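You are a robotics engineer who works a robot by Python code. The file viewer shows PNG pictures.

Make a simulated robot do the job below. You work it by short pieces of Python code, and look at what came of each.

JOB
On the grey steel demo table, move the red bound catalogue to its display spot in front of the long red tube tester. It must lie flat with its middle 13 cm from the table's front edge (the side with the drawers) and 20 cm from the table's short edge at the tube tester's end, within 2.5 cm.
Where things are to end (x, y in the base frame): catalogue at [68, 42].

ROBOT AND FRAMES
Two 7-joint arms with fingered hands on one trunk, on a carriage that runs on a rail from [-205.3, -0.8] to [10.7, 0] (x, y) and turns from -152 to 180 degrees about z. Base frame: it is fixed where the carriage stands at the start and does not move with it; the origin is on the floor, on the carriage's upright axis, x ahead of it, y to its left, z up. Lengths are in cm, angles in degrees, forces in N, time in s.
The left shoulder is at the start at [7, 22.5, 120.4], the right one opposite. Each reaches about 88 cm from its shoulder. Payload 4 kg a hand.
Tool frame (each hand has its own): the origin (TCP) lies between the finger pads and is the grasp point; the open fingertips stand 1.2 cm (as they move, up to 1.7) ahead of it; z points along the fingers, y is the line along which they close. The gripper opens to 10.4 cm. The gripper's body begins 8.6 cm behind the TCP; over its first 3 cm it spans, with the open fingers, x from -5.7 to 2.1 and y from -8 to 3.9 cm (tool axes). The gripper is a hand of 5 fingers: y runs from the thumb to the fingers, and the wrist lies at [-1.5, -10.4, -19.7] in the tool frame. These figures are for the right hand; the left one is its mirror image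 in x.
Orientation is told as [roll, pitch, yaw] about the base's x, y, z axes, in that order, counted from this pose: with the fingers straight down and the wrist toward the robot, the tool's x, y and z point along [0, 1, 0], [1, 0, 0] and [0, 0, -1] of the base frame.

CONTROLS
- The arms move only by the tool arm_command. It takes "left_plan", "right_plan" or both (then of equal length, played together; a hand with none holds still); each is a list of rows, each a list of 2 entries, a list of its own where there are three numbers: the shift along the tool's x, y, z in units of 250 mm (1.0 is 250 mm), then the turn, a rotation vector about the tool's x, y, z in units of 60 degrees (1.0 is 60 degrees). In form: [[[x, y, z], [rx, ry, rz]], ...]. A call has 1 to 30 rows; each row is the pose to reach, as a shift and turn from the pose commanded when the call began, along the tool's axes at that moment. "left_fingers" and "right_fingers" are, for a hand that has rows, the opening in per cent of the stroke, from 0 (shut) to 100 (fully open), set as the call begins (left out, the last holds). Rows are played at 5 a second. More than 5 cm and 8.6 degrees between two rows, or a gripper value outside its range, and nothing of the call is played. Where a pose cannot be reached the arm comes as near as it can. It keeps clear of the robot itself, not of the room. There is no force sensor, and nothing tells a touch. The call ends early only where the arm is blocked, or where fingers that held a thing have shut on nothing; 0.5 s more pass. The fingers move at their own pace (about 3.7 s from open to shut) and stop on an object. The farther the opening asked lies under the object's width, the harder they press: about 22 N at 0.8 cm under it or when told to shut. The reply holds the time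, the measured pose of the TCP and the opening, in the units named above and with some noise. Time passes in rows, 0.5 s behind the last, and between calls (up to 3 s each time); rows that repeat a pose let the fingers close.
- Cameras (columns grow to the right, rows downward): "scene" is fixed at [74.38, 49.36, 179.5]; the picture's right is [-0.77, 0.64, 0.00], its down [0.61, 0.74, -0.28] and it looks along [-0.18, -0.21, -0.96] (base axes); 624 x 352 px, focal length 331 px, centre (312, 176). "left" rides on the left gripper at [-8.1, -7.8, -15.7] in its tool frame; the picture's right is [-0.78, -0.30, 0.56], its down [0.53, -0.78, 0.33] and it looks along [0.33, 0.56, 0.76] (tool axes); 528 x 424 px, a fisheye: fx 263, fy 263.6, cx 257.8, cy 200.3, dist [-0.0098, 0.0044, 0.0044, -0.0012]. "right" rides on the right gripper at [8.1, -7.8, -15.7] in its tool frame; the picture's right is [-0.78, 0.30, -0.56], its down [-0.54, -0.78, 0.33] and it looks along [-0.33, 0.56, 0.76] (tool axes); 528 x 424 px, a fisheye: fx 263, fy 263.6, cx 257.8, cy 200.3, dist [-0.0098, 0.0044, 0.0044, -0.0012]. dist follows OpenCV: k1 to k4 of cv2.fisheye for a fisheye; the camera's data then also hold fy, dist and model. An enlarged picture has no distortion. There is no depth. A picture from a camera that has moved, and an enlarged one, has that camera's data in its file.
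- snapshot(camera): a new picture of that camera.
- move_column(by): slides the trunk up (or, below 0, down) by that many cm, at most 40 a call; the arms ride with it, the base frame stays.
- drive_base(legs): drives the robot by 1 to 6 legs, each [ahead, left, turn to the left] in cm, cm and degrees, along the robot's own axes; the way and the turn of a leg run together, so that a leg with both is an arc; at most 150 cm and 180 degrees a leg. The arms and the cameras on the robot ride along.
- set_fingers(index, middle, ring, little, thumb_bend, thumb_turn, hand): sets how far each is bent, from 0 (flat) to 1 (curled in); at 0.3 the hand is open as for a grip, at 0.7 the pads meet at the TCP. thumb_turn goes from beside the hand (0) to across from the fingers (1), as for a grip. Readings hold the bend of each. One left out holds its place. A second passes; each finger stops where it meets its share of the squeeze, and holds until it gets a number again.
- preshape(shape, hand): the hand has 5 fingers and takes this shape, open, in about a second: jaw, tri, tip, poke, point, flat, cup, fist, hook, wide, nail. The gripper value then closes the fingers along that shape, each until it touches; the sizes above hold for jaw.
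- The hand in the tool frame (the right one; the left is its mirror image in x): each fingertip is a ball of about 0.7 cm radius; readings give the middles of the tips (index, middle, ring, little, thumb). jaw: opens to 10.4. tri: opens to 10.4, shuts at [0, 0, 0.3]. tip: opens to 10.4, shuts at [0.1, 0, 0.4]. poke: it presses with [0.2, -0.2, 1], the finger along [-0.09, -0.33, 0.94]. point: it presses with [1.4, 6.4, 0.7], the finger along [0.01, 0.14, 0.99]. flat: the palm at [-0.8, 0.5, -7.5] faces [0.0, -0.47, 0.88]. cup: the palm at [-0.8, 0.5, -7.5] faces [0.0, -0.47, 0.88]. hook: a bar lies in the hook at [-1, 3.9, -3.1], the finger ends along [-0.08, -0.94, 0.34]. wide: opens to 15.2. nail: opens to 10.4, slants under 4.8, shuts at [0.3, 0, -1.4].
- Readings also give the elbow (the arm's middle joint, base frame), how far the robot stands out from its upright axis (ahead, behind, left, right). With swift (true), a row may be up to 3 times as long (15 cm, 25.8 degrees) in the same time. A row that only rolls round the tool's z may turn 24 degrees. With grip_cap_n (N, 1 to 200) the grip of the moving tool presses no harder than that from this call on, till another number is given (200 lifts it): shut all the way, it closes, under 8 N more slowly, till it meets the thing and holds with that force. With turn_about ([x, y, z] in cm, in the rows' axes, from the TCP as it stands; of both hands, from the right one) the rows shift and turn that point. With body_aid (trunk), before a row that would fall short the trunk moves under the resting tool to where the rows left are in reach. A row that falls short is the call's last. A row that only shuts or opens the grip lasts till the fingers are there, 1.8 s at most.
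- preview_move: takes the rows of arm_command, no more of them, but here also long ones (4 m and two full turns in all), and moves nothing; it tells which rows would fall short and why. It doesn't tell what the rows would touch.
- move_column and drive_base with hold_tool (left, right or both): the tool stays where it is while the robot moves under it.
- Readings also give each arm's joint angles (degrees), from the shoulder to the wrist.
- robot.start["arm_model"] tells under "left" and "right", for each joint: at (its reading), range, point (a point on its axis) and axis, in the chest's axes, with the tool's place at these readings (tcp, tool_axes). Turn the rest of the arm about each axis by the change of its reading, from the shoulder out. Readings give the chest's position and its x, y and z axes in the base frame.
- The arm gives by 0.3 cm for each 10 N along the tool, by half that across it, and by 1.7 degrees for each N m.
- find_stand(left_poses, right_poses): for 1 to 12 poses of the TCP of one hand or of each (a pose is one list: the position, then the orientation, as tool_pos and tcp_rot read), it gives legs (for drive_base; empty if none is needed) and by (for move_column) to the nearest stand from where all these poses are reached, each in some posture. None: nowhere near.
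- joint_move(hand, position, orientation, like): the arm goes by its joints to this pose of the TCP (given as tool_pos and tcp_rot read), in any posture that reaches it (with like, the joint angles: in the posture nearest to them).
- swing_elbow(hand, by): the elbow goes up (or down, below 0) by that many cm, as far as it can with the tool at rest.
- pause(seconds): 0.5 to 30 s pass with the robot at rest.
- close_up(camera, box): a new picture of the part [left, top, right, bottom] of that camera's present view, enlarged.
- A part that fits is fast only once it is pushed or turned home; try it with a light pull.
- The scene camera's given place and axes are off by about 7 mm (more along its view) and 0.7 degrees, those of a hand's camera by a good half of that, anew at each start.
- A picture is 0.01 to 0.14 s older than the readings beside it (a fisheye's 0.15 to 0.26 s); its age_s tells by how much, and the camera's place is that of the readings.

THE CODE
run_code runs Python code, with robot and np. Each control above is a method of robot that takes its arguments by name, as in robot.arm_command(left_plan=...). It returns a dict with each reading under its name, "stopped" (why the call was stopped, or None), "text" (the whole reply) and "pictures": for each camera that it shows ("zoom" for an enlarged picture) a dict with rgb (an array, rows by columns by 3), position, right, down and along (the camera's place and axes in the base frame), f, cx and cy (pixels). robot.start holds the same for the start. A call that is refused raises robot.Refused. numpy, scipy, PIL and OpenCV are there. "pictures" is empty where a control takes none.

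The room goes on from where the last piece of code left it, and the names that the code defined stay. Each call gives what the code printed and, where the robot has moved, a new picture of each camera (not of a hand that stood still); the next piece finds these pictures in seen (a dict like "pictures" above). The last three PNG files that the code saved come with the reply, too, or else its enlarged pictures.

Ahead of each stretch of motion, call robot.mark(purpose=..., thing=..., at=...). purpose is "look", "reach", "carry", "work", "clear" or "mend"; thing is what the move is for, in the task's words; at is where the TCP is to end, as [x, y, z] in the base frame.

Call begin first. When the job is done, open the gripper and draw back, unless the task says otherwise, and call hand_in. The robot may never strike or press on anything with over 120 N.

Request:
begin()

```text
The code runs in /workdir/runs/start0.
t: 0.0
left_tool_pos: [37.34, 39.91, 111.76]
left_tcp_rot: [0.0, 0.0, 0.0]
left_finger_gap: 10.35
left_shape: jaw
left_bend: [0.3, 0.3, 0.3, 0.3, 0.3, 0.97]
left_fingertips: [[-0.56, 5.77, 0.27], [1.16, 5.94, 0.41], [2.78, 6.0, -0.01], [4.29, 5.72, -1.87], [0.08, -5.9, 0.25]]
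left_joint angles: [-7.9, 70.5, 46.4, 133.7, 79.9, -99.4, 28.9]
left_elbow: [7.04, 55.07, 110.39]
right_tool_pos: [44.81, 5.47, 112.94]
right_tcp_rot: [0.1, 0.0, 0.0]
right_finger_gap: 10.39
right_shape: jaw
right_bend: [0.3, 0.3, 0.3, 0.3, 0.3, 0.97]
right_fingertips: [[0.58, 5.81, 0.3], [-1.15, 5.89, 0.35], [-2.8, 5.84, 0.02], [-4.32, 5.73, -1.97], [0.0, -5.93, 0.24]]
right_joint angles: [112.9, 12.6, -88.7, 112.7, -103.4, 93.5, -80.5]
right_elbow: [37.97, -27.8, 133.52]
trunk travel left (down, up): [-69.9, 24.1]
robot x, y, heading: [-0.43, -0.01, -0.0]
stands out: [52.4, 227.4, 62.4, 33.6]
chest position: [-0.08, 0.03, 120.44]
chest axes: [[1.0, 0.0, 0.0], [0.0, 1.0, 0.0], [0.0, 0.0, 1.0]]
at 0 s; pictures: scene, right, left
```

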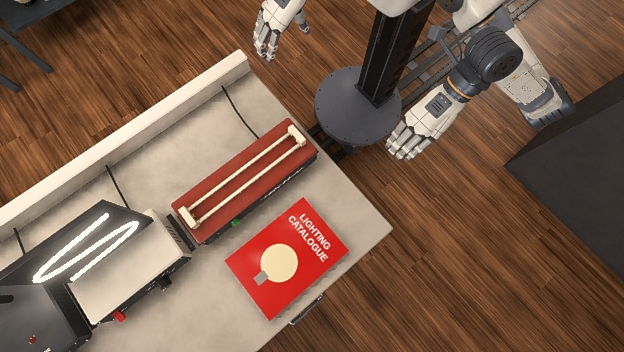

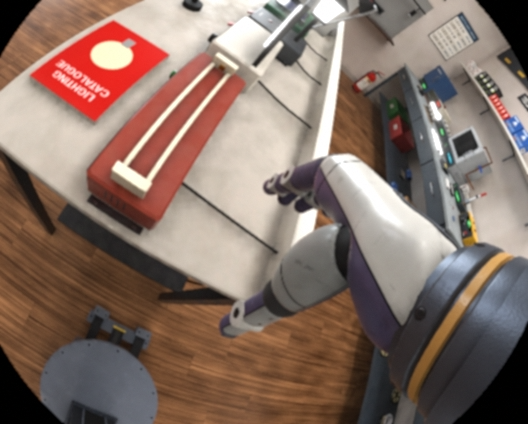

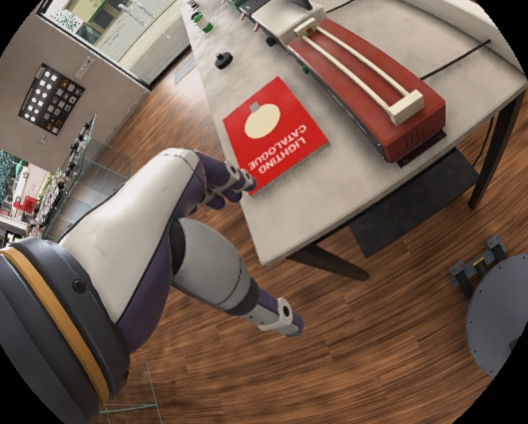

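```python
import numpy as np, cv2
from PIL import Image
st=robot.start
print(st.keys())
for k,p in st['pictures'].items():
    print(k,{a:(b if a!='rgb' else b.shape) for a,b in p.items()})
print(st['arm_model'])
z1=robot.close_up(camera='scene',box=[200,170,420,340])['pictures']['zoom']
z2=robot.close_up(camera='left',box=[200,60,380,280])['pictures']['zoom']
z3=robot.close_up(camera='right',box=[0,0,200,170])['pictures']['zoom']
for z in (z1,z2,z3): print({a:(b if a!='rgb' else b.shape) for a,b in z.items()})
for i,z in enumerate((z1,z2,z3)): Image.fromarray(z['rgb']).save(f'z{i+1}.png')
```

```text
dict_keys(['stopped', 'text', 't', 'left_tool_pos', 'left_tcp_rot', 'left_finger_gap', 'left_shape', 'left_bend', 'left_fingertips', 'left_joint angles', 'left_elbow', 'right_tool_pos', 'right_tcp_rot', 'right_finger_gap', 'right_shape', 'right_bend', 'right_fingertips', 'right_joint angles', 'right_elbow', 'trunk travel left (down, up)', 'robot x, y, heading', 'stands out', 'chest position', 'chest axes', 'pictures', 'arm_model'])
scene {'position': array([ 74.38,  49.36, 179.5 ]), 'right': array([-0.7683,  0.6401,  0.    ]), 'down': array([ 0.6149,  0.738 , -0.278 ]), 'along': array([-0.178 , -0.2136, -0.9606]), 'f': 330.6, 'cx': 312.0, 'cy': 176.0, 'age_s': 0.045, 'rgb': (352, 624, 3)}
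right {'position': array([ 36.87,  13.43, 128.81]), 'right': array([ 0.2962, -0.7756,  0.5574]), 'down': array([-0.7765, -0.5353, -0.3323]), 'along': array([ 0.5562, -0.3343, -0.7608]), 'f': 263.0, 'cx': 257.8, 'cy': 200.3, 'fy': 263.6, 'dist': array([-0.0098,  0.0044,  0.0044, -0.0012]), 'model': 'fisheye', 'age_s': 0.189, 'rgb': (424, 528, 3)}
left {'position': array([ 29.63,  31.72, 127.55]), 'right': array([-0.2957, -0.7755, -0.5579]), 'down': array([-0.7766,  0.5352, -0.3323]), 'along': array([ 0.5562,  0.335 , -0.7605]), 'f': 263.0, 'cx': 257.8, 'cy': 200.3, 'fy': 263.6, 'dist': array([-0.0098,  0.0044,  0.0044, -0.0012]), 'model': 'fisheye', 'age_s': 0.184, 'rgb': (424, 528, 3)}
{'left': {'at': [-7.86, 70.51, 46.44, 133.73, 79.92, -99.37, 28.89], 'range': [[-66.0, 170.0], [-23.0, 147.0], [-147.0, 147.0], [2.0, 144.0], [-164.0, 164.0], [-115.0, 115.0], [-172.0, 172.0]], 'point': [[7.0, 15.5, 0.0], [7.0, 22.5, 0.0], [6.53, 32.12, -3.37], [7.0, 55.04, -10.07], [14.07, 51.85, -3.09], [26.96, 41.47, 11.04], [30.27, 41.48, 6.64]], 'axis': [[0.0, -1.0, 0.0], [0.9906, 0.0, -0.1367], [0.0456, -0.9427, 0.3305], [0.629, -0.2299, -0.7426], [-0.5923, 0.4769, -0.6494], [-0.3855, -0.8755, -0.2912], [-0.6016, -0.0008, 0.7988]], 'slides': [False, False, False, False, False, False, False], 'tcp': [37.4, 39.99, -8.69], 'tool_axes': [[-0.0004, 1.0, 0.0006], [1.0, 0.0004, -0.0002], [-0.0002, 0.0006, -1.0]]}, 'right': {'at': [112.92, 12.63, -88.75, 112.72, -103.39, 93.51, -80.49], 'range': [[-66.0, 170.0], [-23.0, 147.0], [-147.0, 147.0], [2.0, 144.0], [-164.0, 164.0], [-115.0, 115.0], [-172.0, 172.0]], 'point': [[7.0, -15.5, 0.0], [7.0, -22.5, 0.0], [16.16, -24.73, 3.88], [37.94, -27.98, 13.13], [38.01, -17.55, 13.41], [34.33, 3.86, 12.33], [37.64, 3.87, 7.93]], 'axis': [[0.0, -1.0, 0.0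], [0.3895, 0.0, -0.921], [0.8987, -0.2187, 0.3801], [-0.3938, -0.0213, 0.9189], [-0.1692, 0.9843, -0.0497], [-0.7877, -0.1653, -0.5934], [0.6016, 0.0009, -0.7988]], 'slides': [False, False, False, False, False, False, False], 'tcp': [44.77, 5.38, -7.4], 'tool_axes': [[-0.0005, 1.0, 0.0007], [1.0, 0.0005, -0.0003], [-0.0003, 0.0007, -1.0]]}}
{'position': array([ 74.38,  49.36, 179.5 ]), 'right': array([-0.7683,  0.6401,  0.    ]), 'down': array([ 0.6149,  0.738 , -0.278 ]), 'along': array([-0.178 , -0.2136, -0.9606]), 'f': 684.4, 'cx': 316.1, 'cy': 12.4, 'age_s': 0.045, 'rgb': (352, 624, 3)}
{'position': array([ 29.63,  31.72, 127.55]), 'right': array([-0.2957, -0.7755, -0.5579]), 'down': array([-0.7766,  0.5352, -0.3323]), 'along': array([ 0.5562,  0.335 , -0.7605]), 'f': 536.4, 'cx': 179.3, 'cy': 346.2, 'age_s': 0.184, 'rgb': (528, 528, 3)}
{'position': array([ 36.87,  13.43, 128.81]), 'right': array([ 0.2962, -0.7756,  0.5574]), 'down': array([-0.7765, -0.5353, -0.3323]), 'along': array([ 0.5562, -0.3343, -0.7608]), 'f': 260.5, 'cx': 558.5, 'cy': 558.5, 'age_s': 0.189, 'rgb': (528, 528, 3)}
at 0 s; pictures: z1.png, z2.png, z3.png
```

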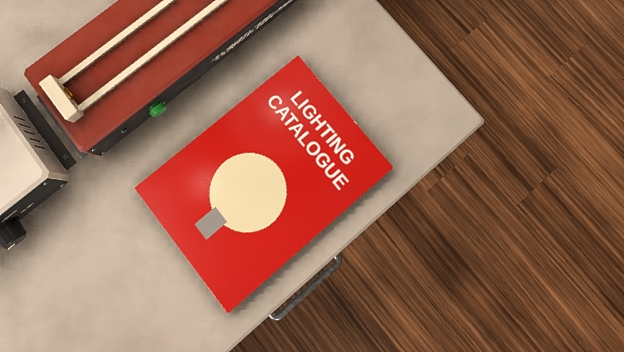

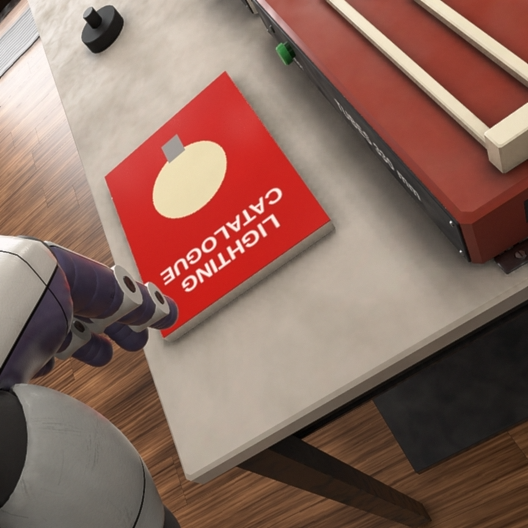

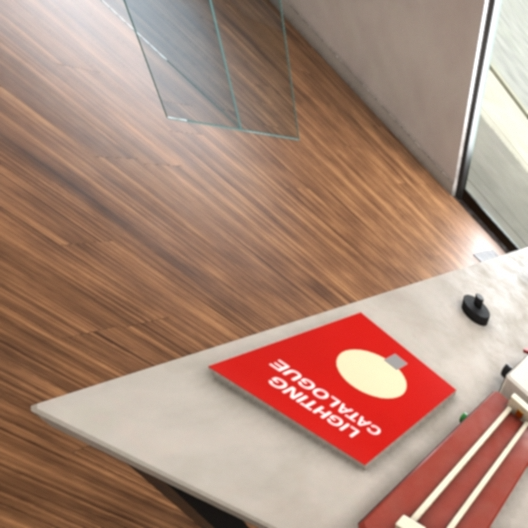

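```python
def ray(p,u,v):
    if p.get('model')=='fisheye':
        K=np.array([[p['f'],0,p['cx']],[0,p['fy'],p['cy']],[0,0,1]])
        x,y=cv2.fisheye.undistortPoints(np.array([[[u,v]]],float),K,np.array(p['dist']).reshape(4,1))[0,0]
    else:
        x=(u-p['cx'])/p['f']; y=(v-p['cy'])/p['f']
    d=x*np.array(p['right'])+y*np.array(p['down'])+np.array(p['along'])
    return np.array(p['position']),d/np.linalg.norm(d)
def tri(rs):
    A=np.zeros((3,3));b=np.zeros(3)
    for o,d in rs:
        M=np.eye(3)-np.outer(d,d);A+=M;b+=M@o
    x=np.linalg.solve(A,b)
    return x,[np.linalg.norm(np.cross(x-o,d)) for o,d in rs]
def onz(p,u,v,z):
    o,d=ray(p,u,v);return o+d*(z-o[2])/d[2]
def proj(p,X):
    X=np.array(X,float)-p['position']
    c=np.array([X@p['right'],X@p['down'],X@p['along']])
    if p.get('model')=='fisheye':
        r=np.hypot(c[0],c[1]);th=np.arctan2(r,c[2]);k=p['dist']
        td=th*(1+k[0]*th**2+k[1]*th**4+k[2]*th**6+k[3]*th**8)
        return np.array([p['f']*td*c[0]/r+p['cx'],p['fy']*td*c[1]/r+p['cy']])
    return np.array([p['f']*c[0]/c[2]+p['cx'],p['f']*c[1]/c[2]+p['cy']])
pts={'A near-inner':[(299,56),(331,220),(365,464)],
'B near-outer':[(393,166),(163,335),(209,367)],
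'C far-outer':[(229,313),(105,177),(360,313)],
'D far-inner':[(135,187),(226,71),(455,391)],
'table corner':[(483,121),(188,478),(32,407)]}
np.set_printoptions(precision=2,suppress=True)
for k,v in pts.items():
    rs=[ray(z,*uv) for z,uv in zip((z1,z2,z3),v)]
    print(k,*tri(rs))
    print('   ',tri(rs[:2])[0],tri([rs[0],rs[2]])[0],tri(rs[1:])[0])
```

```text
A near-inner [62.76 31.5  84.88] [np.float64(0.20159903263190063), np.float64(0.32212537318445095), np.float64(0.172825744875711)]
    [62.85 31.45 84.86] [62.77 31.68 84.65] [62.06 31.2  85.91]
B near-outer [62.61 51.59 85.14] [np.float64(0.11828748962922309), np.float64(0.38366236425737466), np.float64(0.47118867318805646)]
    [62.78 51.55 85.54] [62.51 51.71 84.63] [62.02 51.09 85.94]
C far-outer [90.89 51.84 85.01] [np.float64(0.08571439773562155), np.float64(0.4088938416826875), np.float64(0.4420829257761696)]
    [90.92 51.77 85.42] [90.95 52.02 84.48] [89.51 51.13 86.01]
D far-inner [90.96 31.48 85.  ] [np.float64(0.1195260229820669), np.float64(0.39721419655821694), np.float64(0.4460195449102247)]
    [91.05 31.41 85.28] [91.05 31.61 84.53] [89.12 31.18 86.33]
table corner [48.35 55.29 82.91] [np.float64(0.3359595527731979), np.float64(0.24607430182342072), np.float64(0.39209690816151704)]
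    [48.56 55.25 83.09] [48.27 55.27 82.65] [48.1  55.13 83.33]
at 0 s; pictures: none, as the robot has not moved
```

```python
z4=robot.close_up(camera='scene',box=[290,195,394,265])['pictures']['zoom']
z5=robot.close_up(camera='left',box=[245,120,340,215])['pictures']['zoom']
z6=robot.close_up(camera='right',box=[50,50,140,140])['pictures']['zoom']
for i,z in enumerate((z4,z5,z6)): Image.fromarray(z['rgb']).resize((z['rgb'].shape[1]*2,z['rgb'].shape[0]*2),Image.LANCZOS).save(f'z{i+4}.png')
```

```text
at 0 s; pictures: z4.png, z5.png, z6.png
```

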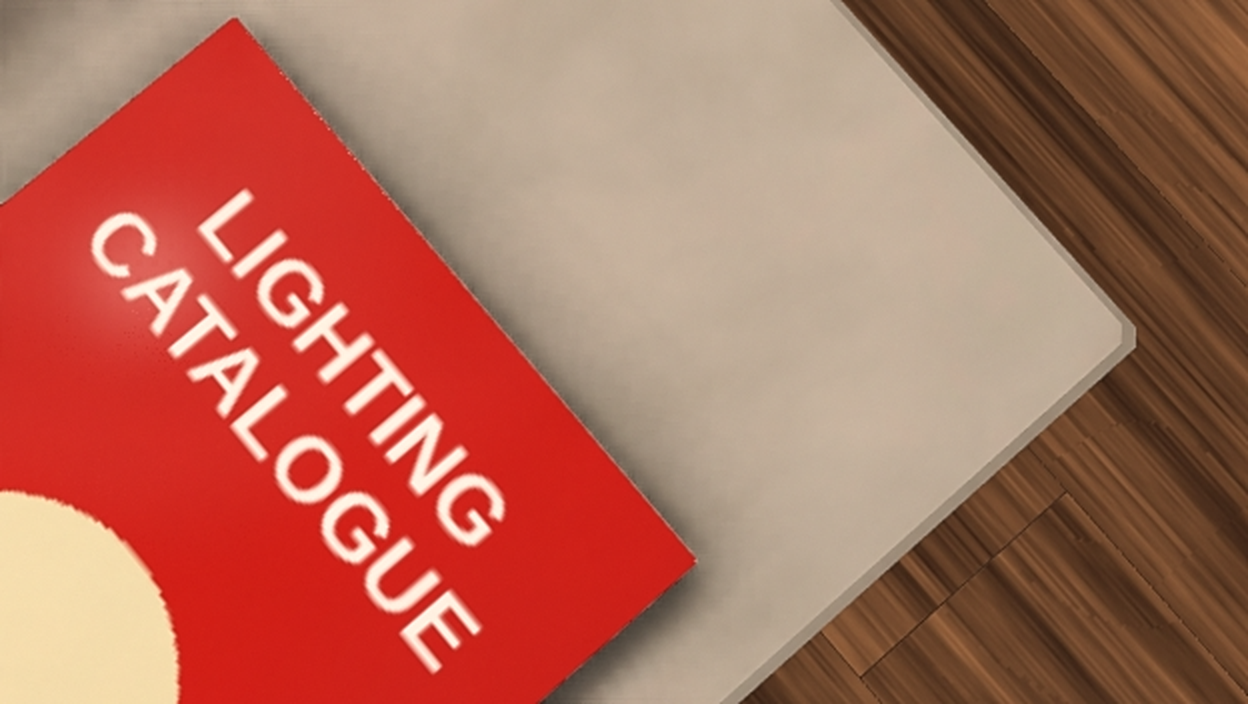

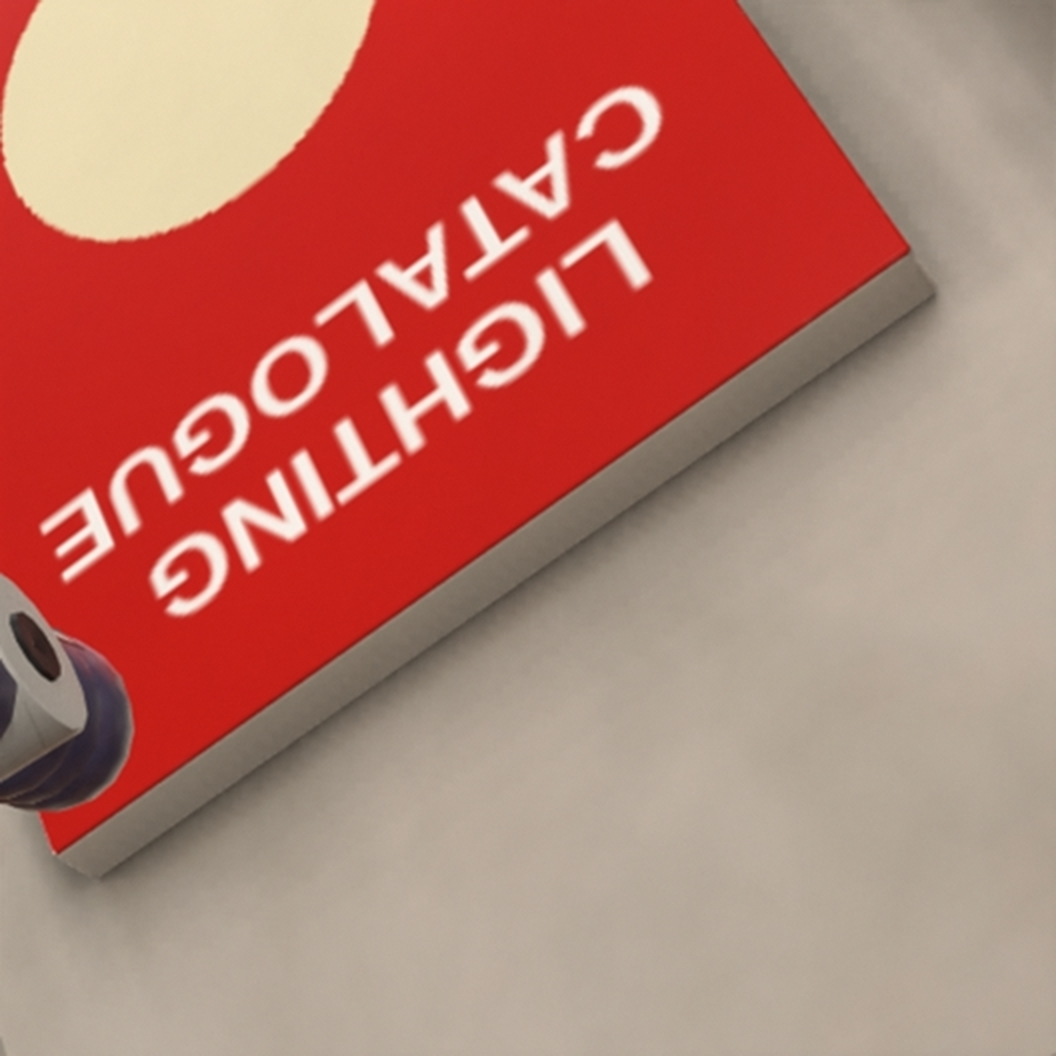

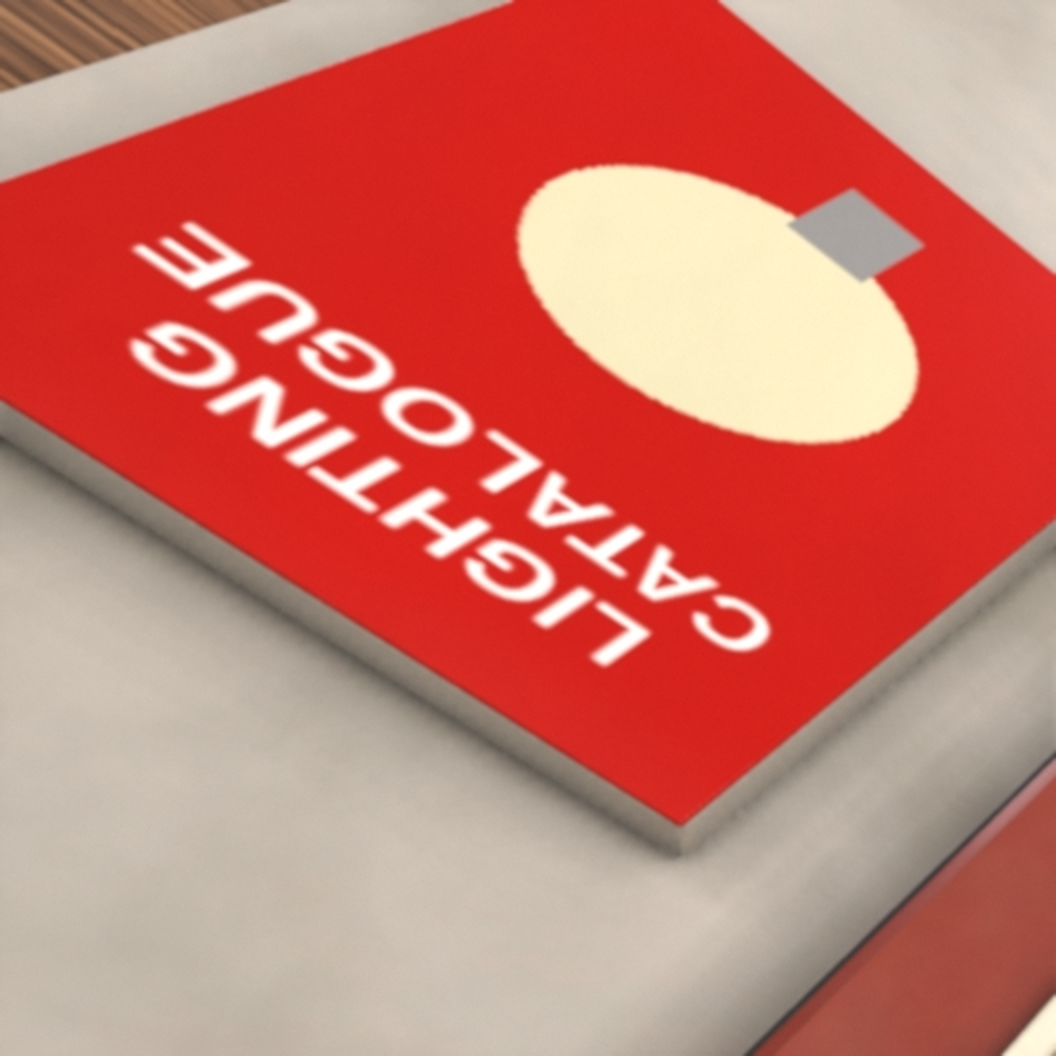

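```python
h=lambda u,v:((u+0.5)/2-0.5,(v+0.5)/2-0.5)
At=tri([ray(z4,*h(235,16)),ray(z5,*h(910,249)),ray(z6,*h(681,824))]);print('A top',At)
Bt=tri([ray(z4,*h(697,561)),ray(z5,*h(54,853))]);print('B top',Bt)
def thick(z,top,bot,ztop):
    P=onz(z,*top,ztop);best=min((np.linalg.norm(proj(z,P-[0,0,t])-bot),t) for t in np.arange(0.5,4,0.02));return best
print(thick(z5,h(910,249),h(936,294),85),thick(z5,h(54,853),h(98,881),85),thick(z6,h(681,824),h(680,858),85))
# table edges in scene zoom
for uv in [(843,0),(1136,326),(1136,347),(738,703)]: print('edge',onz(z4,*h(*uv),82.6))
for uv in [(299,56),(393,166),(229,313),(135,187)]: print('book',onz(z1,*uv,85))
S,L,R=[st['pictures'][k] for k in('scene','left','right')]
print('knob',tri([ray(z2,90,14),ray(z3,479,297)]))
print('green',tri([ray(z1,157,110),ray(z2,284,53),ray(z3,463,417)]))
print('tester cap',tri([ray(S,297,135),ray(L,405,103),ray(R,131,176)]))
print('lip end',tri([ray(S,243,56),ray(L,527,40)]))
print(robot.find_stand(left_poses=[[87,40,84.6,0,0,0],[87,40,89,0,0,0],[77,40.5,84.6,0,0,0]])['text'])
print(robot.find_stand(left_poses=[[89,40,84.0,0,-15,0],[89,40,89,0,-15,0],[79,40.5,84.0,0,-15,0]])['text'])
```

```text
A top (array([62.73, 31.42, 84.94]), [np.float64(0.1170677184292634), np.float64(0.2576699011139975), np.float64(0.2657598686661562)])
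B top (array([62.79, 51.75, 85.2 ]), [np.float64(0.06283029927016796), np.float64(0.06283029927016535)])
(np.float64(1.8029426708626142), np.float64(1.580000000000001)) (np.float64(0.7781862961959444), np.float64(1.660000000000001)) (np.float64(0.7191248435981754), np.float64(1.620000000000001))
edge [48.28 42.3  82.6 ]
edge [48.27 54.93 82.6 ]
edge [48.69 55.37 82.6 ]
edge [64.21 55.42 82.6 ]
book [62.82 31.72 85.  ]
book [62.71 51.57 85.  ]
book [90.95 51.9  85.  ]
book [91.07 31.52 85.  ]
knob (array([119.76,  42.71,  89.14]), [np.float64(0.08701241645977195), np.float64(0.08701241645975137)])
green (array([82.35, 25.77, 88.06]), [np.float64(0.12950923294003583), np.float64(0.3269310357268516), np.float64(0.3045402022075263)])
tester cap (array([53.78, 17.81, 93.22]), [np.float64(0.4154090742968957), np.float64(0.5143947934776393), np.float64(0.22246476782811775)])
lip end (array([ 50.05, -12.65,  93.26]), [np.float64(0.28105586803242033), np.float64(0.2810558680324355)])
legs: [[10.7, 0.04, 0.0], [0.0, 0.0, -30.0]]
by: -10.0
legs: [[10.7, 0.04, 0.0], [0.0, 0.0, -30.0]]
by: -10.0
at 0 s; pictures: scene
```

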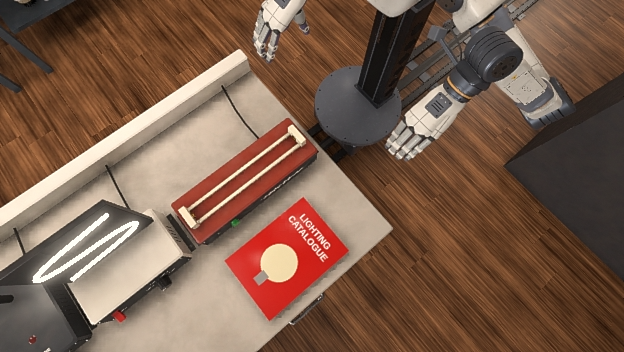

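```python
from scipy.spatial.transform import Rotation as Ro, Slerp
R0=np.array([[0,1,0],[1,0,0],[0,0,-1]],float).T
def Rt(rpy): return Ro.from_euler('xyz',rpy,degrees=True).as_matrix()@R0
def row(p0,Ra,p,Rb):
    return [list(map(float,Ra.T@(np.array(p)-p0)/25)),list(map(float,Ro.from_matrix(Ra.T@Rb).as_rotvec(degrees=True)/60))]
p0=np.array(st['left_tool_pos']);Ra=Rt(st['left_tcp_rot'])
print(Rt([0,-15,0]))
def prev(p,rpy,ahead=0,turn=0,by=0):
    Z=Ro.from_euler('z',-turn,degrees=True).as_matrix()
    q=Z@(np.array(p,float)-[ahead,0,by]);Rb=Z@Rt(rpy)
    r=robot.preview_move(left_plan=[row(p0,Ra,q+[-3,0,6],Rb),row(p0,Ra,q,Rb)])
    print(p,rpy,ahead,turn,by,'->',r['text'])
prev([87,40,84.8],[0,0,0],10.5)
prev([87,40,84.8],[0,0,0],10.5,-10)
prev([87,40,84.8],[0,0,0],10.5,-20)
prev([87,40,85.8],[0,12,0],10.5,-20)
prev([87,40,85.8],[0,12,0],10.5,-30)
prev([89,40,84.0],[0,-15,0],10.5)
prev([74,41,86],[0,0,0])
prev([76,41,86],[0,0,0])
```

```text
[[ 0.    0.97  0.26]
 [ 1.    0.    0.  ]
 [ 0.    0.26 -0.97]]
[87, 40, 84.8] [0, 0, 0] 10.5 0 0 -> every row is in reach
left fingertips at the last pose, as now bent (base frame): [[82.4, 39.5, 84.5], [82.5, 41.2, 84.4], [82.6, 42.9, 84.8], [82.3, 44.4, 86.7], [70.7, 40.1, 84.6]]
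[87, 40, 84.8] [0, 0, 0] 10.5 -10 0 -> every row is in reach
left fingertips at the last pose, as now bent (base frame): [[74.3, 53.2, 84.5], [74.1, 54.9, 84.4], [73.9, 56.6, 84.8], [73.3, 58.0, 86.7], [62.6, 51.8, 84.6]]
[87, 40, 84.8] [0, 0, 0] 10.5 -20 0 -> every row is in reach
left fingertips at the last pose, as now bent (base frame): [[63.9, 65.3, 84.5], [63.4, 66.9, 84.4], [62.9, 68.5, 84.8], [62.1, 69.8, 86.7], [52.7, 61.8, 84.6]]
[87, 40, 85.8] [0, 12, 0] 10.5 -20 0 -> every row is in reach
left fingertips at the last pose, as now bent (base frame): [[63.7, 65.2, 84.3], [63.2, 66.8, 84.2], [62.8, 68.5, 84.6], [62.4, 69.9, 86.5], [52.8, 61.9, 86.8]]
[87, 40, 85.8] [0, 12, 0] 10.5 -30 0 -> every row is in reach
left fingertips at the last pose, as now bent (base frame): [[51.5, 75.3, 84.3], [50.7, 76.8, 84.2], [50.0, 78.4, 84.6], [49.3, 79.7, 86.5], [41.3, 70.1, 86.8]]
[89, 40, 84.0] [0, -15, 0] 10.5 0 0 -> every row is in reach
left fingertips at the last pose, as now bent (base frame): [[84.2, 39.5, 85.2], [84.4, 41.2, 85.1], [84.4, 42.9, 85.5], [83.6, 44.4, 87.3], [72.9, 40.1, 82.3]]
[74, 41, 86] [0, 0, 0] 0 0 0 -> every row is in reach
left fingertips at the last pose, as now bent (base frame): [[79.9, 40.5, 85.7], [80.0, 42.2, 85.6], [80.1, 43.9, 86.0], [79.8, 45.4, 87.9], [68.2, 41.1, 85.8]]
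[76, 41, 86] [0, 0, 0] 0 0 0 -> every row is in reach
left fingertips at the last pose, as now bent (base frame): [[81.9, 40.5, 85.7], [82.0, 42.2, 85.6], [82.1, 43.9, 86.0], [81.8, 45.4, 87.9], [70.2, 41.1, 85.8]]
at 0 s; pictures: scene
```

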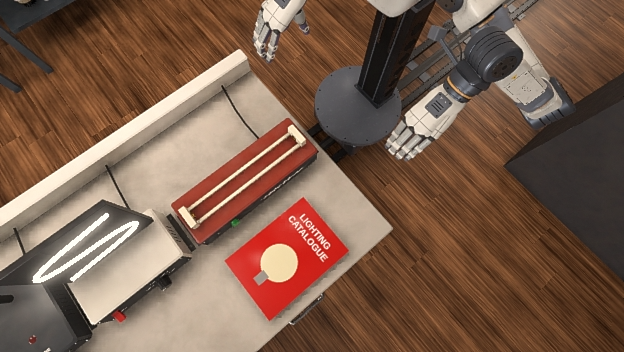

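```python
prev([87.3,39.6,85.6],[-4.8,10,2],10.3,-15)
robot.mark(purpose='reach',thing='red bound catalogue',at=[87.3,39.6,85.6])
r=robot.drive_base(legs=[[10.7,1.42,-15]])
print(r['text'])
```

```text
[87.3, 39.6, 85.6] [-4.8, 10, 2] 10.3 -15 0 -> every row is in reach
left fingertips at the last pose, as now bent (base frame): [[69.8, 59.4, 84.3], [69.3, 61.0, 84.1], [69.0, 62.7, 84.3], [68.5, 64.3, 86.1], [58.6, 56.6, 86.4]]
t: 2.0
left_tool_pos: [57.33, 28.61, 111.82]
left_tcp_rot: [-0.1, 0.0, -15.5]
left_finger_gap: 10.41
left_shape: jaw
left_bend: [0.3, 0.3, 0.3, 0.3, 0.3, 0.97]
left_fingertips: [[-0.56, 5.77, 0.27], [1.16, 5.94, 0.41], [2.78, 6.0, -0.01], [4.29, 5.72, -1.87], [0.08, -5.9, 0.25]]
left_joint angles: [-7.9, 70.5, 46.4, 133.7, 79.9, -99.4, 28.9]
left_elbow: [32.02, 51.25, 110.42]
right_tool_pos: [55.17, -6.62, 113.08]
right_tcp_rot: [-0.1, 0.0, -15.3]
right_finger_gap: 10.39
right_shape: jaw
right_bend: [0.3, 0.3, 0.3, 0.3, 0.3, 0.97]
right_fingertips: [[0.58, 5.81, 0.3], [-1.15, 5.89, 0.35], [-2.8, 5.84, 0.02], [-4.32, 5.73, -1.97], [0.0, -5.93, 0.24]]
right_joint angles: [112.9, 12.6, -88.7, 112.7, -103.4, 93.5, -80.5]
right_elbow: [40.1, -37.2, 133.53]
trunk travel left (down, up): [-69.9, 24.1]
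robot x, y, heading: [10.7, -0.07, -15.7]
stands out: [52.3, 232.6, 62.4, 76.5]
chest position: [10.54, 0.08, 120.43]
chest axes: [[0.9637, -0.2669, 0.0012], [0.2669, 0.9637, -0.0002], [-0.0011, 0.0005, 1.0]]
at 2 s; pictures: scene, right, left
```

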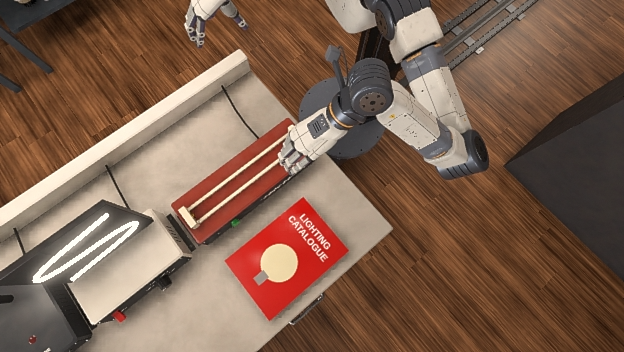

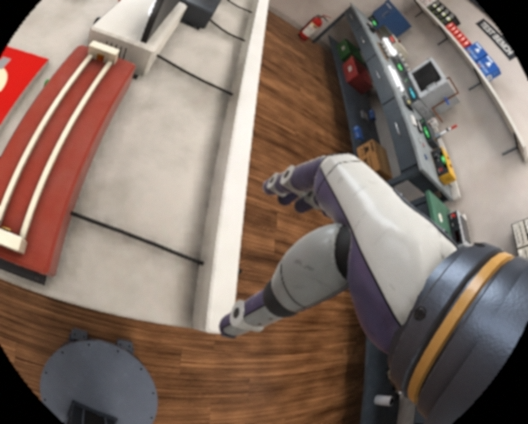

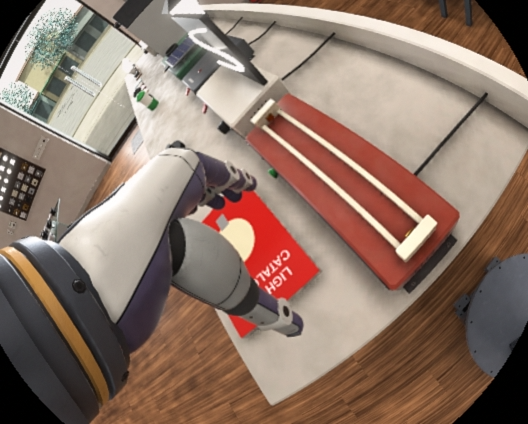

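```python
z7=robot.close_up(camera='left',box=[215,220,345,350])['pictures']['zoom']
Image.fromarray(z7['rgb']).resize((1056,1056),Image.LANCZOS).save('z7.png')
cur=r
pc=np.array(r['left_tool_pos']);Rc=Rt(r['left_tcp_rot'])
RPY=[-4.8,10,2.5];Rg=Rt(RPY)
tips=np.array(r['left_fingertips'])
print((Rg@tips.T).T)
def bez(P,t):
    P=[np.array(p,float) for p in P]
    while len(P)>1:P=[a+(b-a)*t for a,b in zip(P[:-1],P[1:])]
    return P[0]
def path(p0,Ra,ctrl,Rb,n):
    sl=Slerp([0,1],Ro.from_matrix([Ra,Rb]));out=[]
    for i in range(1,n+1):
        t=i/n;s=0.5*t+0.5*(3*t*t-2*t**3)
        out.append(row(p0,Ra,bez([p0]+ctrl,s),sl(s).as_matrix()))
    return out
hov=np.array([87.4,39.6,89.5])
pl=path(pc,Rc,[[72,37,107],[87,39.6,99],hov],Rg,12)
print(np.linalg.norm(np.diff([[0,0,0]]+[a[0] for a in pl],axis=0),axis=1)*25)
print(robot.preview_move(left_plan=pl+[row(pc,Rc,hov-[0,0,4],Rg),row(pc,Rc,hov-[10,-0.5,4],Rg)])['text'])
```

```text
[[ 5.66 -0.33 -1.22]
 [ 5.71  1.37 -1.53]
 [ 5.74  3.02 -1.26]
 [ 5.7   4.68  0.49]
 [-5.85 -0.2   0.77]]
[2.7  3.56 4.18 4.55 4.66 4.52 4.17 3.66 3.09 2.53 1.99 1.47]
every row is in reach
left fingertips at the last pose, as now bent (base frame): [[83.2, 39.8, 84.2], [83.1, 41.5, 84.0], [83.2, 43.2, 84.2], [83.1, 44.8, 86.0], [71.6, 39.9, 86.3]]
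at 2 s; pictures: scene, z7.png
```

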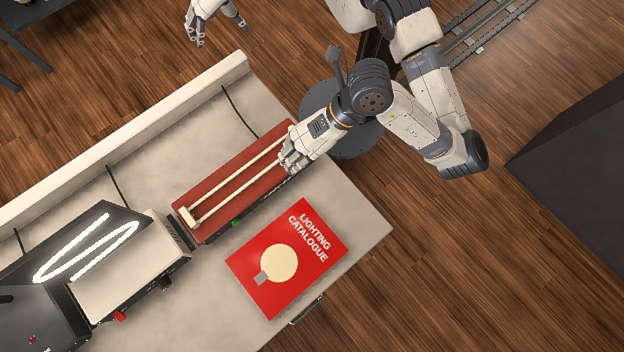

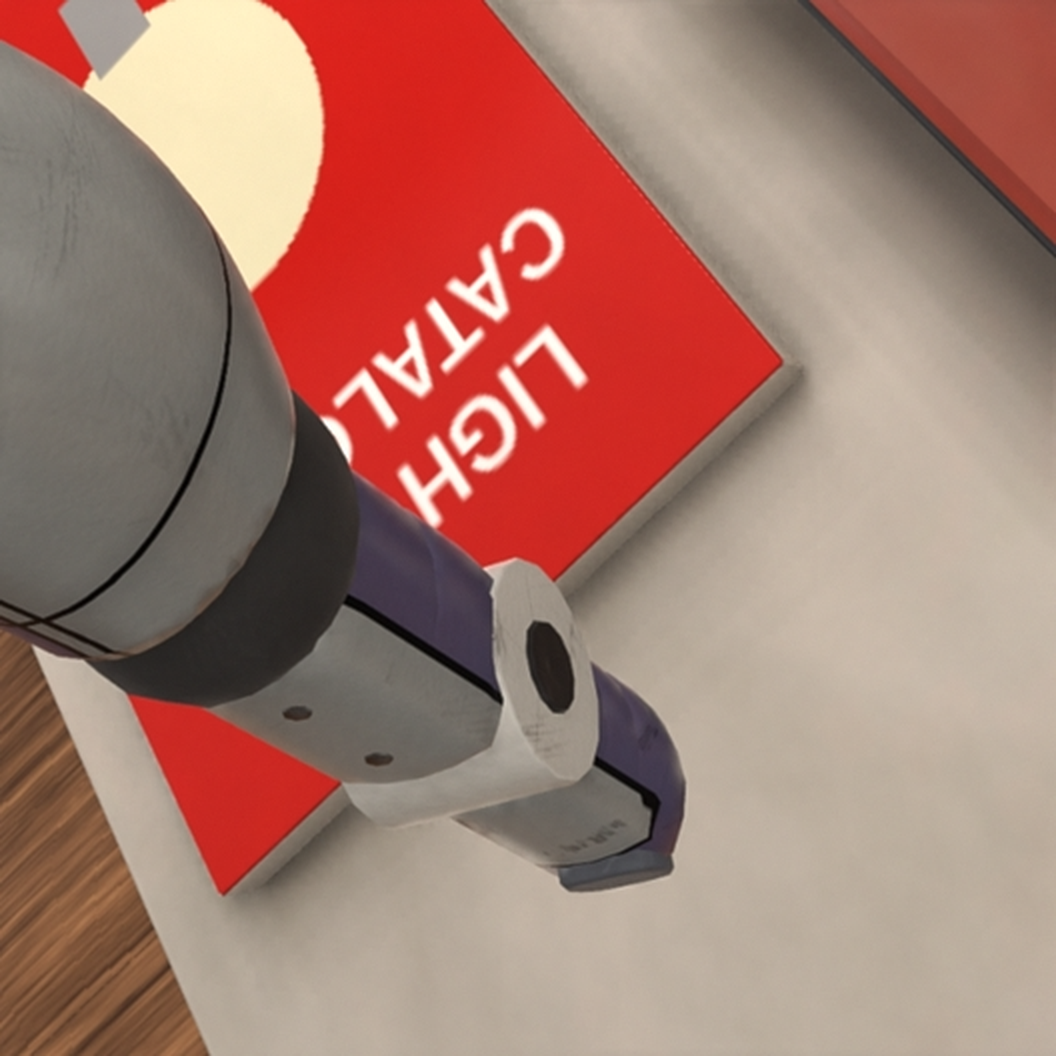

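```python
print(tri([ray(z5,*h(910,249)),ray(z7,*h(783,361))]),tri([ray(z5,*h(54,853)),ray(z7,*h(224,895))]))
RPY=[-4.8,10,3.5];Rg=Rt(RPY)
pl=path(pc,Rc,[[72,37,107],[87,39.6,99],hov],Rg,12)
robot.mark(purpose='reach',thing='red bound catalogue',at=[87.4,39.6,85.7])
r=robot.arm_command(left_plan=pl)
print(r['text'])
```

```text
(array([61.14, 31.37, 87.37]), [np.float64(0.12597722085051027), np.float64(0.1259772208505185)]) (array([61.  , 50.79, 87.56]), [np.float64(0.09704012142205763), np.float64(0.0970401214220444)])
t: 5.4
left_tool_pos: [87.37, 39.63, 89.3]
left_tcp_rot: [-4.4, 10.0, 3.5]
left_finger_gap: 10.41
left_shape: jaw
left_bend: [0.3, 0.3, 0.3, 0.3, 0.3, 0.97]
left_fingertips: [[-0.56, 5.77, 0.27], [1.16, 5.94, 0.41], [2.78, 6.0, -0.01], [4.29, 5.72, -1.87], [0.08, -5.9, 0.25]]
left_joint angles: [51.6, 48.6, -21.8, 47.6, 50.8, -70.6, 1.3]
left_elbow: [48.8, 38.75, 107.61]
right_tool_pos: [55.23, -6.79, 112.98]
right_tcp_rot: [-0.1, 0.0, -15.3]
right_finger_gap: 10.39
right_shape: jaw
right_bend: [0.3, 0.3, 0.3, 0.3, 0.3, 0.97]
right_fingertips: [[0.58, 5.81, 0.3], [-1.15, 5.89, 0.35], [-2.8, 5.84, 0.02], [-4.32, 5.73, -1.97], [0.0, -5.93, 0.24]]
right_joint angles: [112.9, 12.6, -88.8, 112.7, -103.4, 93.5, -80.5]
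right_elbow: [40.1, -37.2, 133.53]
left joints allow a turn about the tool's z of: [30.0, -70.0]
trunk travel left (down, up): [-69.9, 24.1]
robot x, y, heading: [10.71, -0.08, -15.7]
stands out: [70.9, 232.6, 66.4, 76.5]
chest position: [10.69, -0.05, 120.46]
chest axes: [[0.9637, -0.267, 0.0001], [0.267, 0.9637, 0.0], [-0.0001, 0.0, 1.0]]
at 6 s; pictures: scene, left
```

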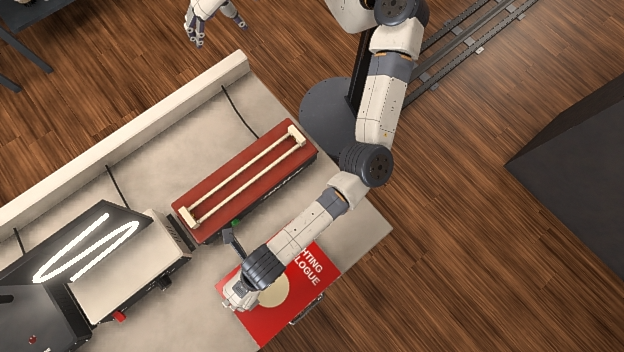

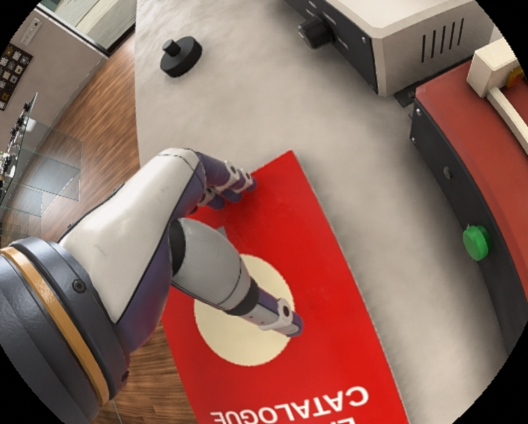

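```python
cur=r
L2=seen['left'];S2=seen['scene']
for z in (z5,z7,L2): print({a:(b if a!='rgb' else b.shape) for a,b in z.items()})
z8=robot.close_up(camera='scene',box=[200,200,420,352])['pictures']['zoom']
z9=robot.close_up(camera='left',box=[180,110,340,270])['pictures']['zoom']
z10=robot.close_up(camera='left',box=[130,0,510,424])['pictures']['zoom']
for n,z in (('z8',z8),('z9',z9),('z10',z10)): Image.fromarray(z['rgb']).resize((z['rgb'].shape[1]*2,z['rgb'].shape[0]*2),Image.LANCZOS).save(n+'.png')
```

```text
{'position': array([ 29.63,  31.72, 127.55]), 'right': array([-0.3 , -0.78, -0.56]), 'down': array([-0.78,  0.54, -0.33]), 'along': array([ 0.56,  0.34, -0.76]), 'f': 1372.4, 'cx': 68.6, 'cy': 448.1, 'age_s': 0.184, 'rgb': (528, 528, 3)}
{'position': array([ 47.6 ,  22.88, 127.61]), 'right': array([-0.49, -0.67, -0.56]), 'down': array([-0.61,  0.72, -0.33]), 'along': array([ 0.62,  0.18, -0.76]), 'f': 887.8, 'cx': 172.4, 'cy': -66.7, 'age_s': 0.207, 'rgb': (528, 528, 3)}
{'position': array([ 82.99,  32.45, 106.89]), 'right': array([-0.33, -0.84, -0.44]), 'down': array([-0.86,  0.46, -0.23]), 'along': array([ 0.39,  0.3 , -0.87]), 'f': 263.0, 'cx': 257.8, 'cy': 200.3, 'fy': 263.6, 'dist': array([-0.01,  0.  ,  0.  , -0.  ]), 'model': 'fisheye', 'age_s': 0.186, 'rgb': (424, 528, 3)}
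at 6 s; pictures: z8.png, z9.png, z10.png
```

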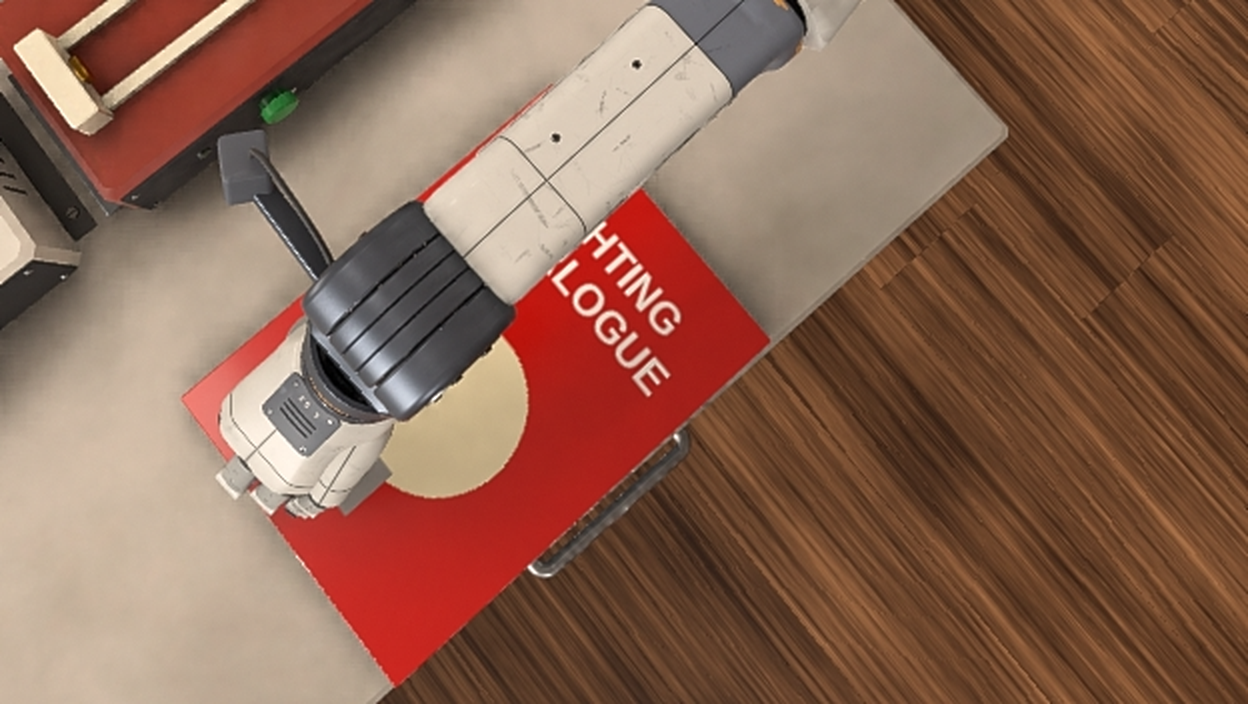

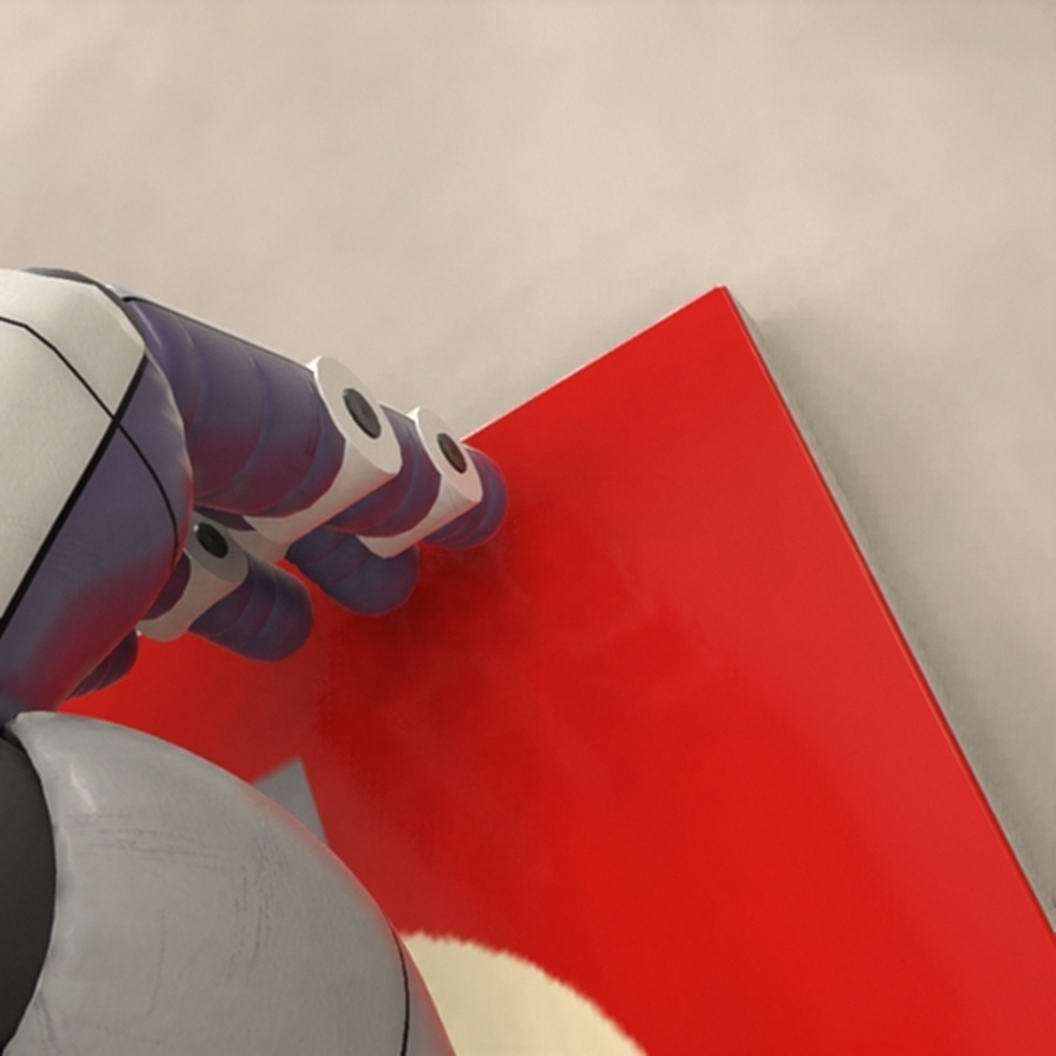

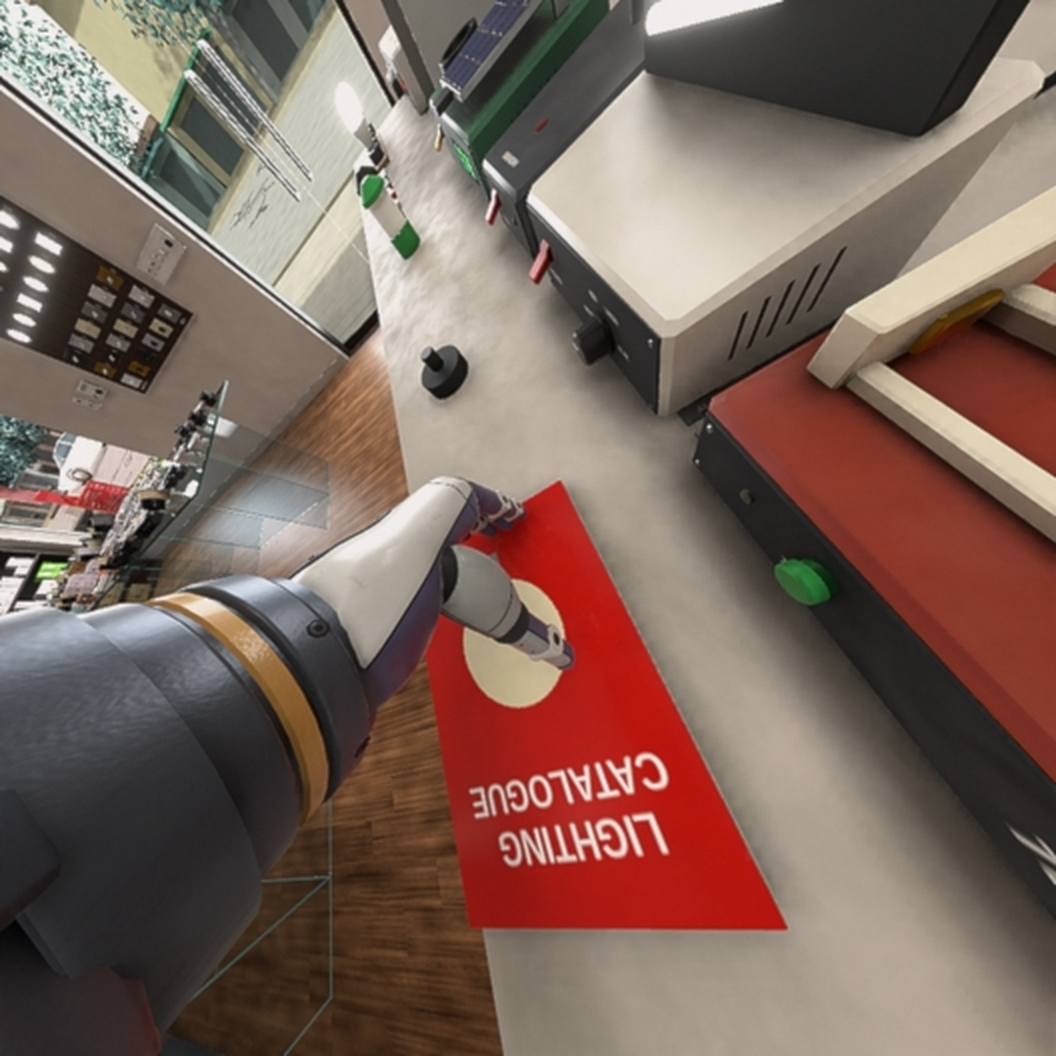

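```python
print('D',tri([ray(z8,*h(182,400)),ray(z9,*h(722,286))]))
print('B',tri([ray(z8,*h(770,343)),ray(z10,*h(470,927))]))
print('green',tri([ray(z8,*h(278,106)),ray(z10,*h(803,581))]),tri([ray(z2,284,53),ray(z10,*h(803,581))]))
for zz in (85,86,87):
    print(zz,'scene D,C,B',[onz(z8,*h(*uv),zz) for uv in[(182,400),(397,688),(770,343)]])
    print(zz,'left D,A,B',onz(z9,*h(722,286),zz),onz(z10,*h(787,929),zz),onz(z10,*h(470,927),zz))
    print(zz,'z7 A,B',onz(z7,*h(783,361),zz),onz(z7,*h(224,895),zz))
    print(zz,'z5 A,B',onz(z5,*h(910,249),zz),onz(z5,*h(54,853),zz))
    print(zz,'z4 A,B',onz(z4,*h(235,16),zz),onz(z4,*h(697,561),zz))
pc=np.array(r['left_tool_pos']);Rc=Rt(r['left_tcp_rot'])
for t in tips: print(pc+Rc@t,proj(z9,pc+Rc@t)*2,proj(L2,pc+Rc@t))
import os;print(os.listdir('.'))
```

```text
D (array([97.68, 35.1 , 82.2 ]), [np.float64(0.21914387024688967), np.float64(0.21914387024689025)])
B (array([67.92, 54.29, 87.22]), [np.float64(0.9605640965489609), np.float64(0.9605640965489702)])
green (array([81.71, 27.65, 94.75]), [np.float64(0.16224351869311474), np.float64(0.16224351869312842)]) (array([81.02, 25.67, 89.25]), [np.float64(0.016894850097605916), np.float64(0.01689485009762512)])
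85 scene D,C,B [array([97.15, 35.34, 85.  ]), array([96.74, 55.55, 85.  ]), array([68.57, 54.99, 85.  ])]
85 left D,A,B [95.87 34.94 85.  ] [65.67 34.52 85.  ] [65.35 56.14 85.  ]
85 z7 A,B [62.01 31.99 85.  ] [61.92 52.68 85.  ]
85 z5 A,B [62.91 31.24 85.  ] [62.92 51.9  85.  ]
85 z4 A,B [62.83 31.52 85.  ] [62.79 51.7  85.  ]
86 scene D,C,B [array([96.91, 35.49, 86.  ]), array([96.5 , 55.49, 86.  ]), array([68.63, 54.93, 86.  ])]
86 left D,A,B [95.28 34.83 86.  ] [66.46 34.42 86.  ] [66.15 55.06 86.  ]
86 z7 A,B [61.67 31.78 86.  ] [61.58 51.98 86.  ]
86 z5 A,B [62.13 31.25 86.  ] [62.14 51.43 86.  ]
86 z4 A,B [62.95 31.71 86.  ] [62.91 51.67 86.  ]
87 scene D,C,B [array([96.67, 35.64, 87.  ]), array([96.26, 55.42, 87.  ]), array([68.69, 54.87, 87.  ])]
87 left D,A,B [94.7  34.72 87.  ] [67.25 34.33 87.  ] [66.96 53.98 87.  ]
87 z7 A,B [61.34 31.57 87.  ] [61.24 51.28 87.  ]
87 z5 A,B [61.35 31.26 87.  ] [61.36 50.95 87.  ]
87 z4 A,B [63.07 31.89 87.  ] [63.04 51.65 87.  ]
[93.04 39.4  88.08] [446.48 521.34] [247.11 187.44]
[93.05 41.1  87.78] [357.77 582.05] [232.69 197.37]
[93.06 42.76 88.06] [255.68 629.09] [216.3  205.02]
[92.99 44.4  89.82] [ 90.39 659.86] [190.53 209.87]
[81.52 39.33 90.07] [ 716.76 1430.55] [288.48 325.02]
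['z6.png', 'now.json', '.link', 'z9.png', 'z10.png', '.new', '.mark', '.shown', 'z8.png', 'z3.png', 'z1.png', 'z4.png', 'printed.txt', 'z5.png', 'pics', 'z7.png', 'z2.png']
at 6 s; pictures: none, as the robot has not moved
```

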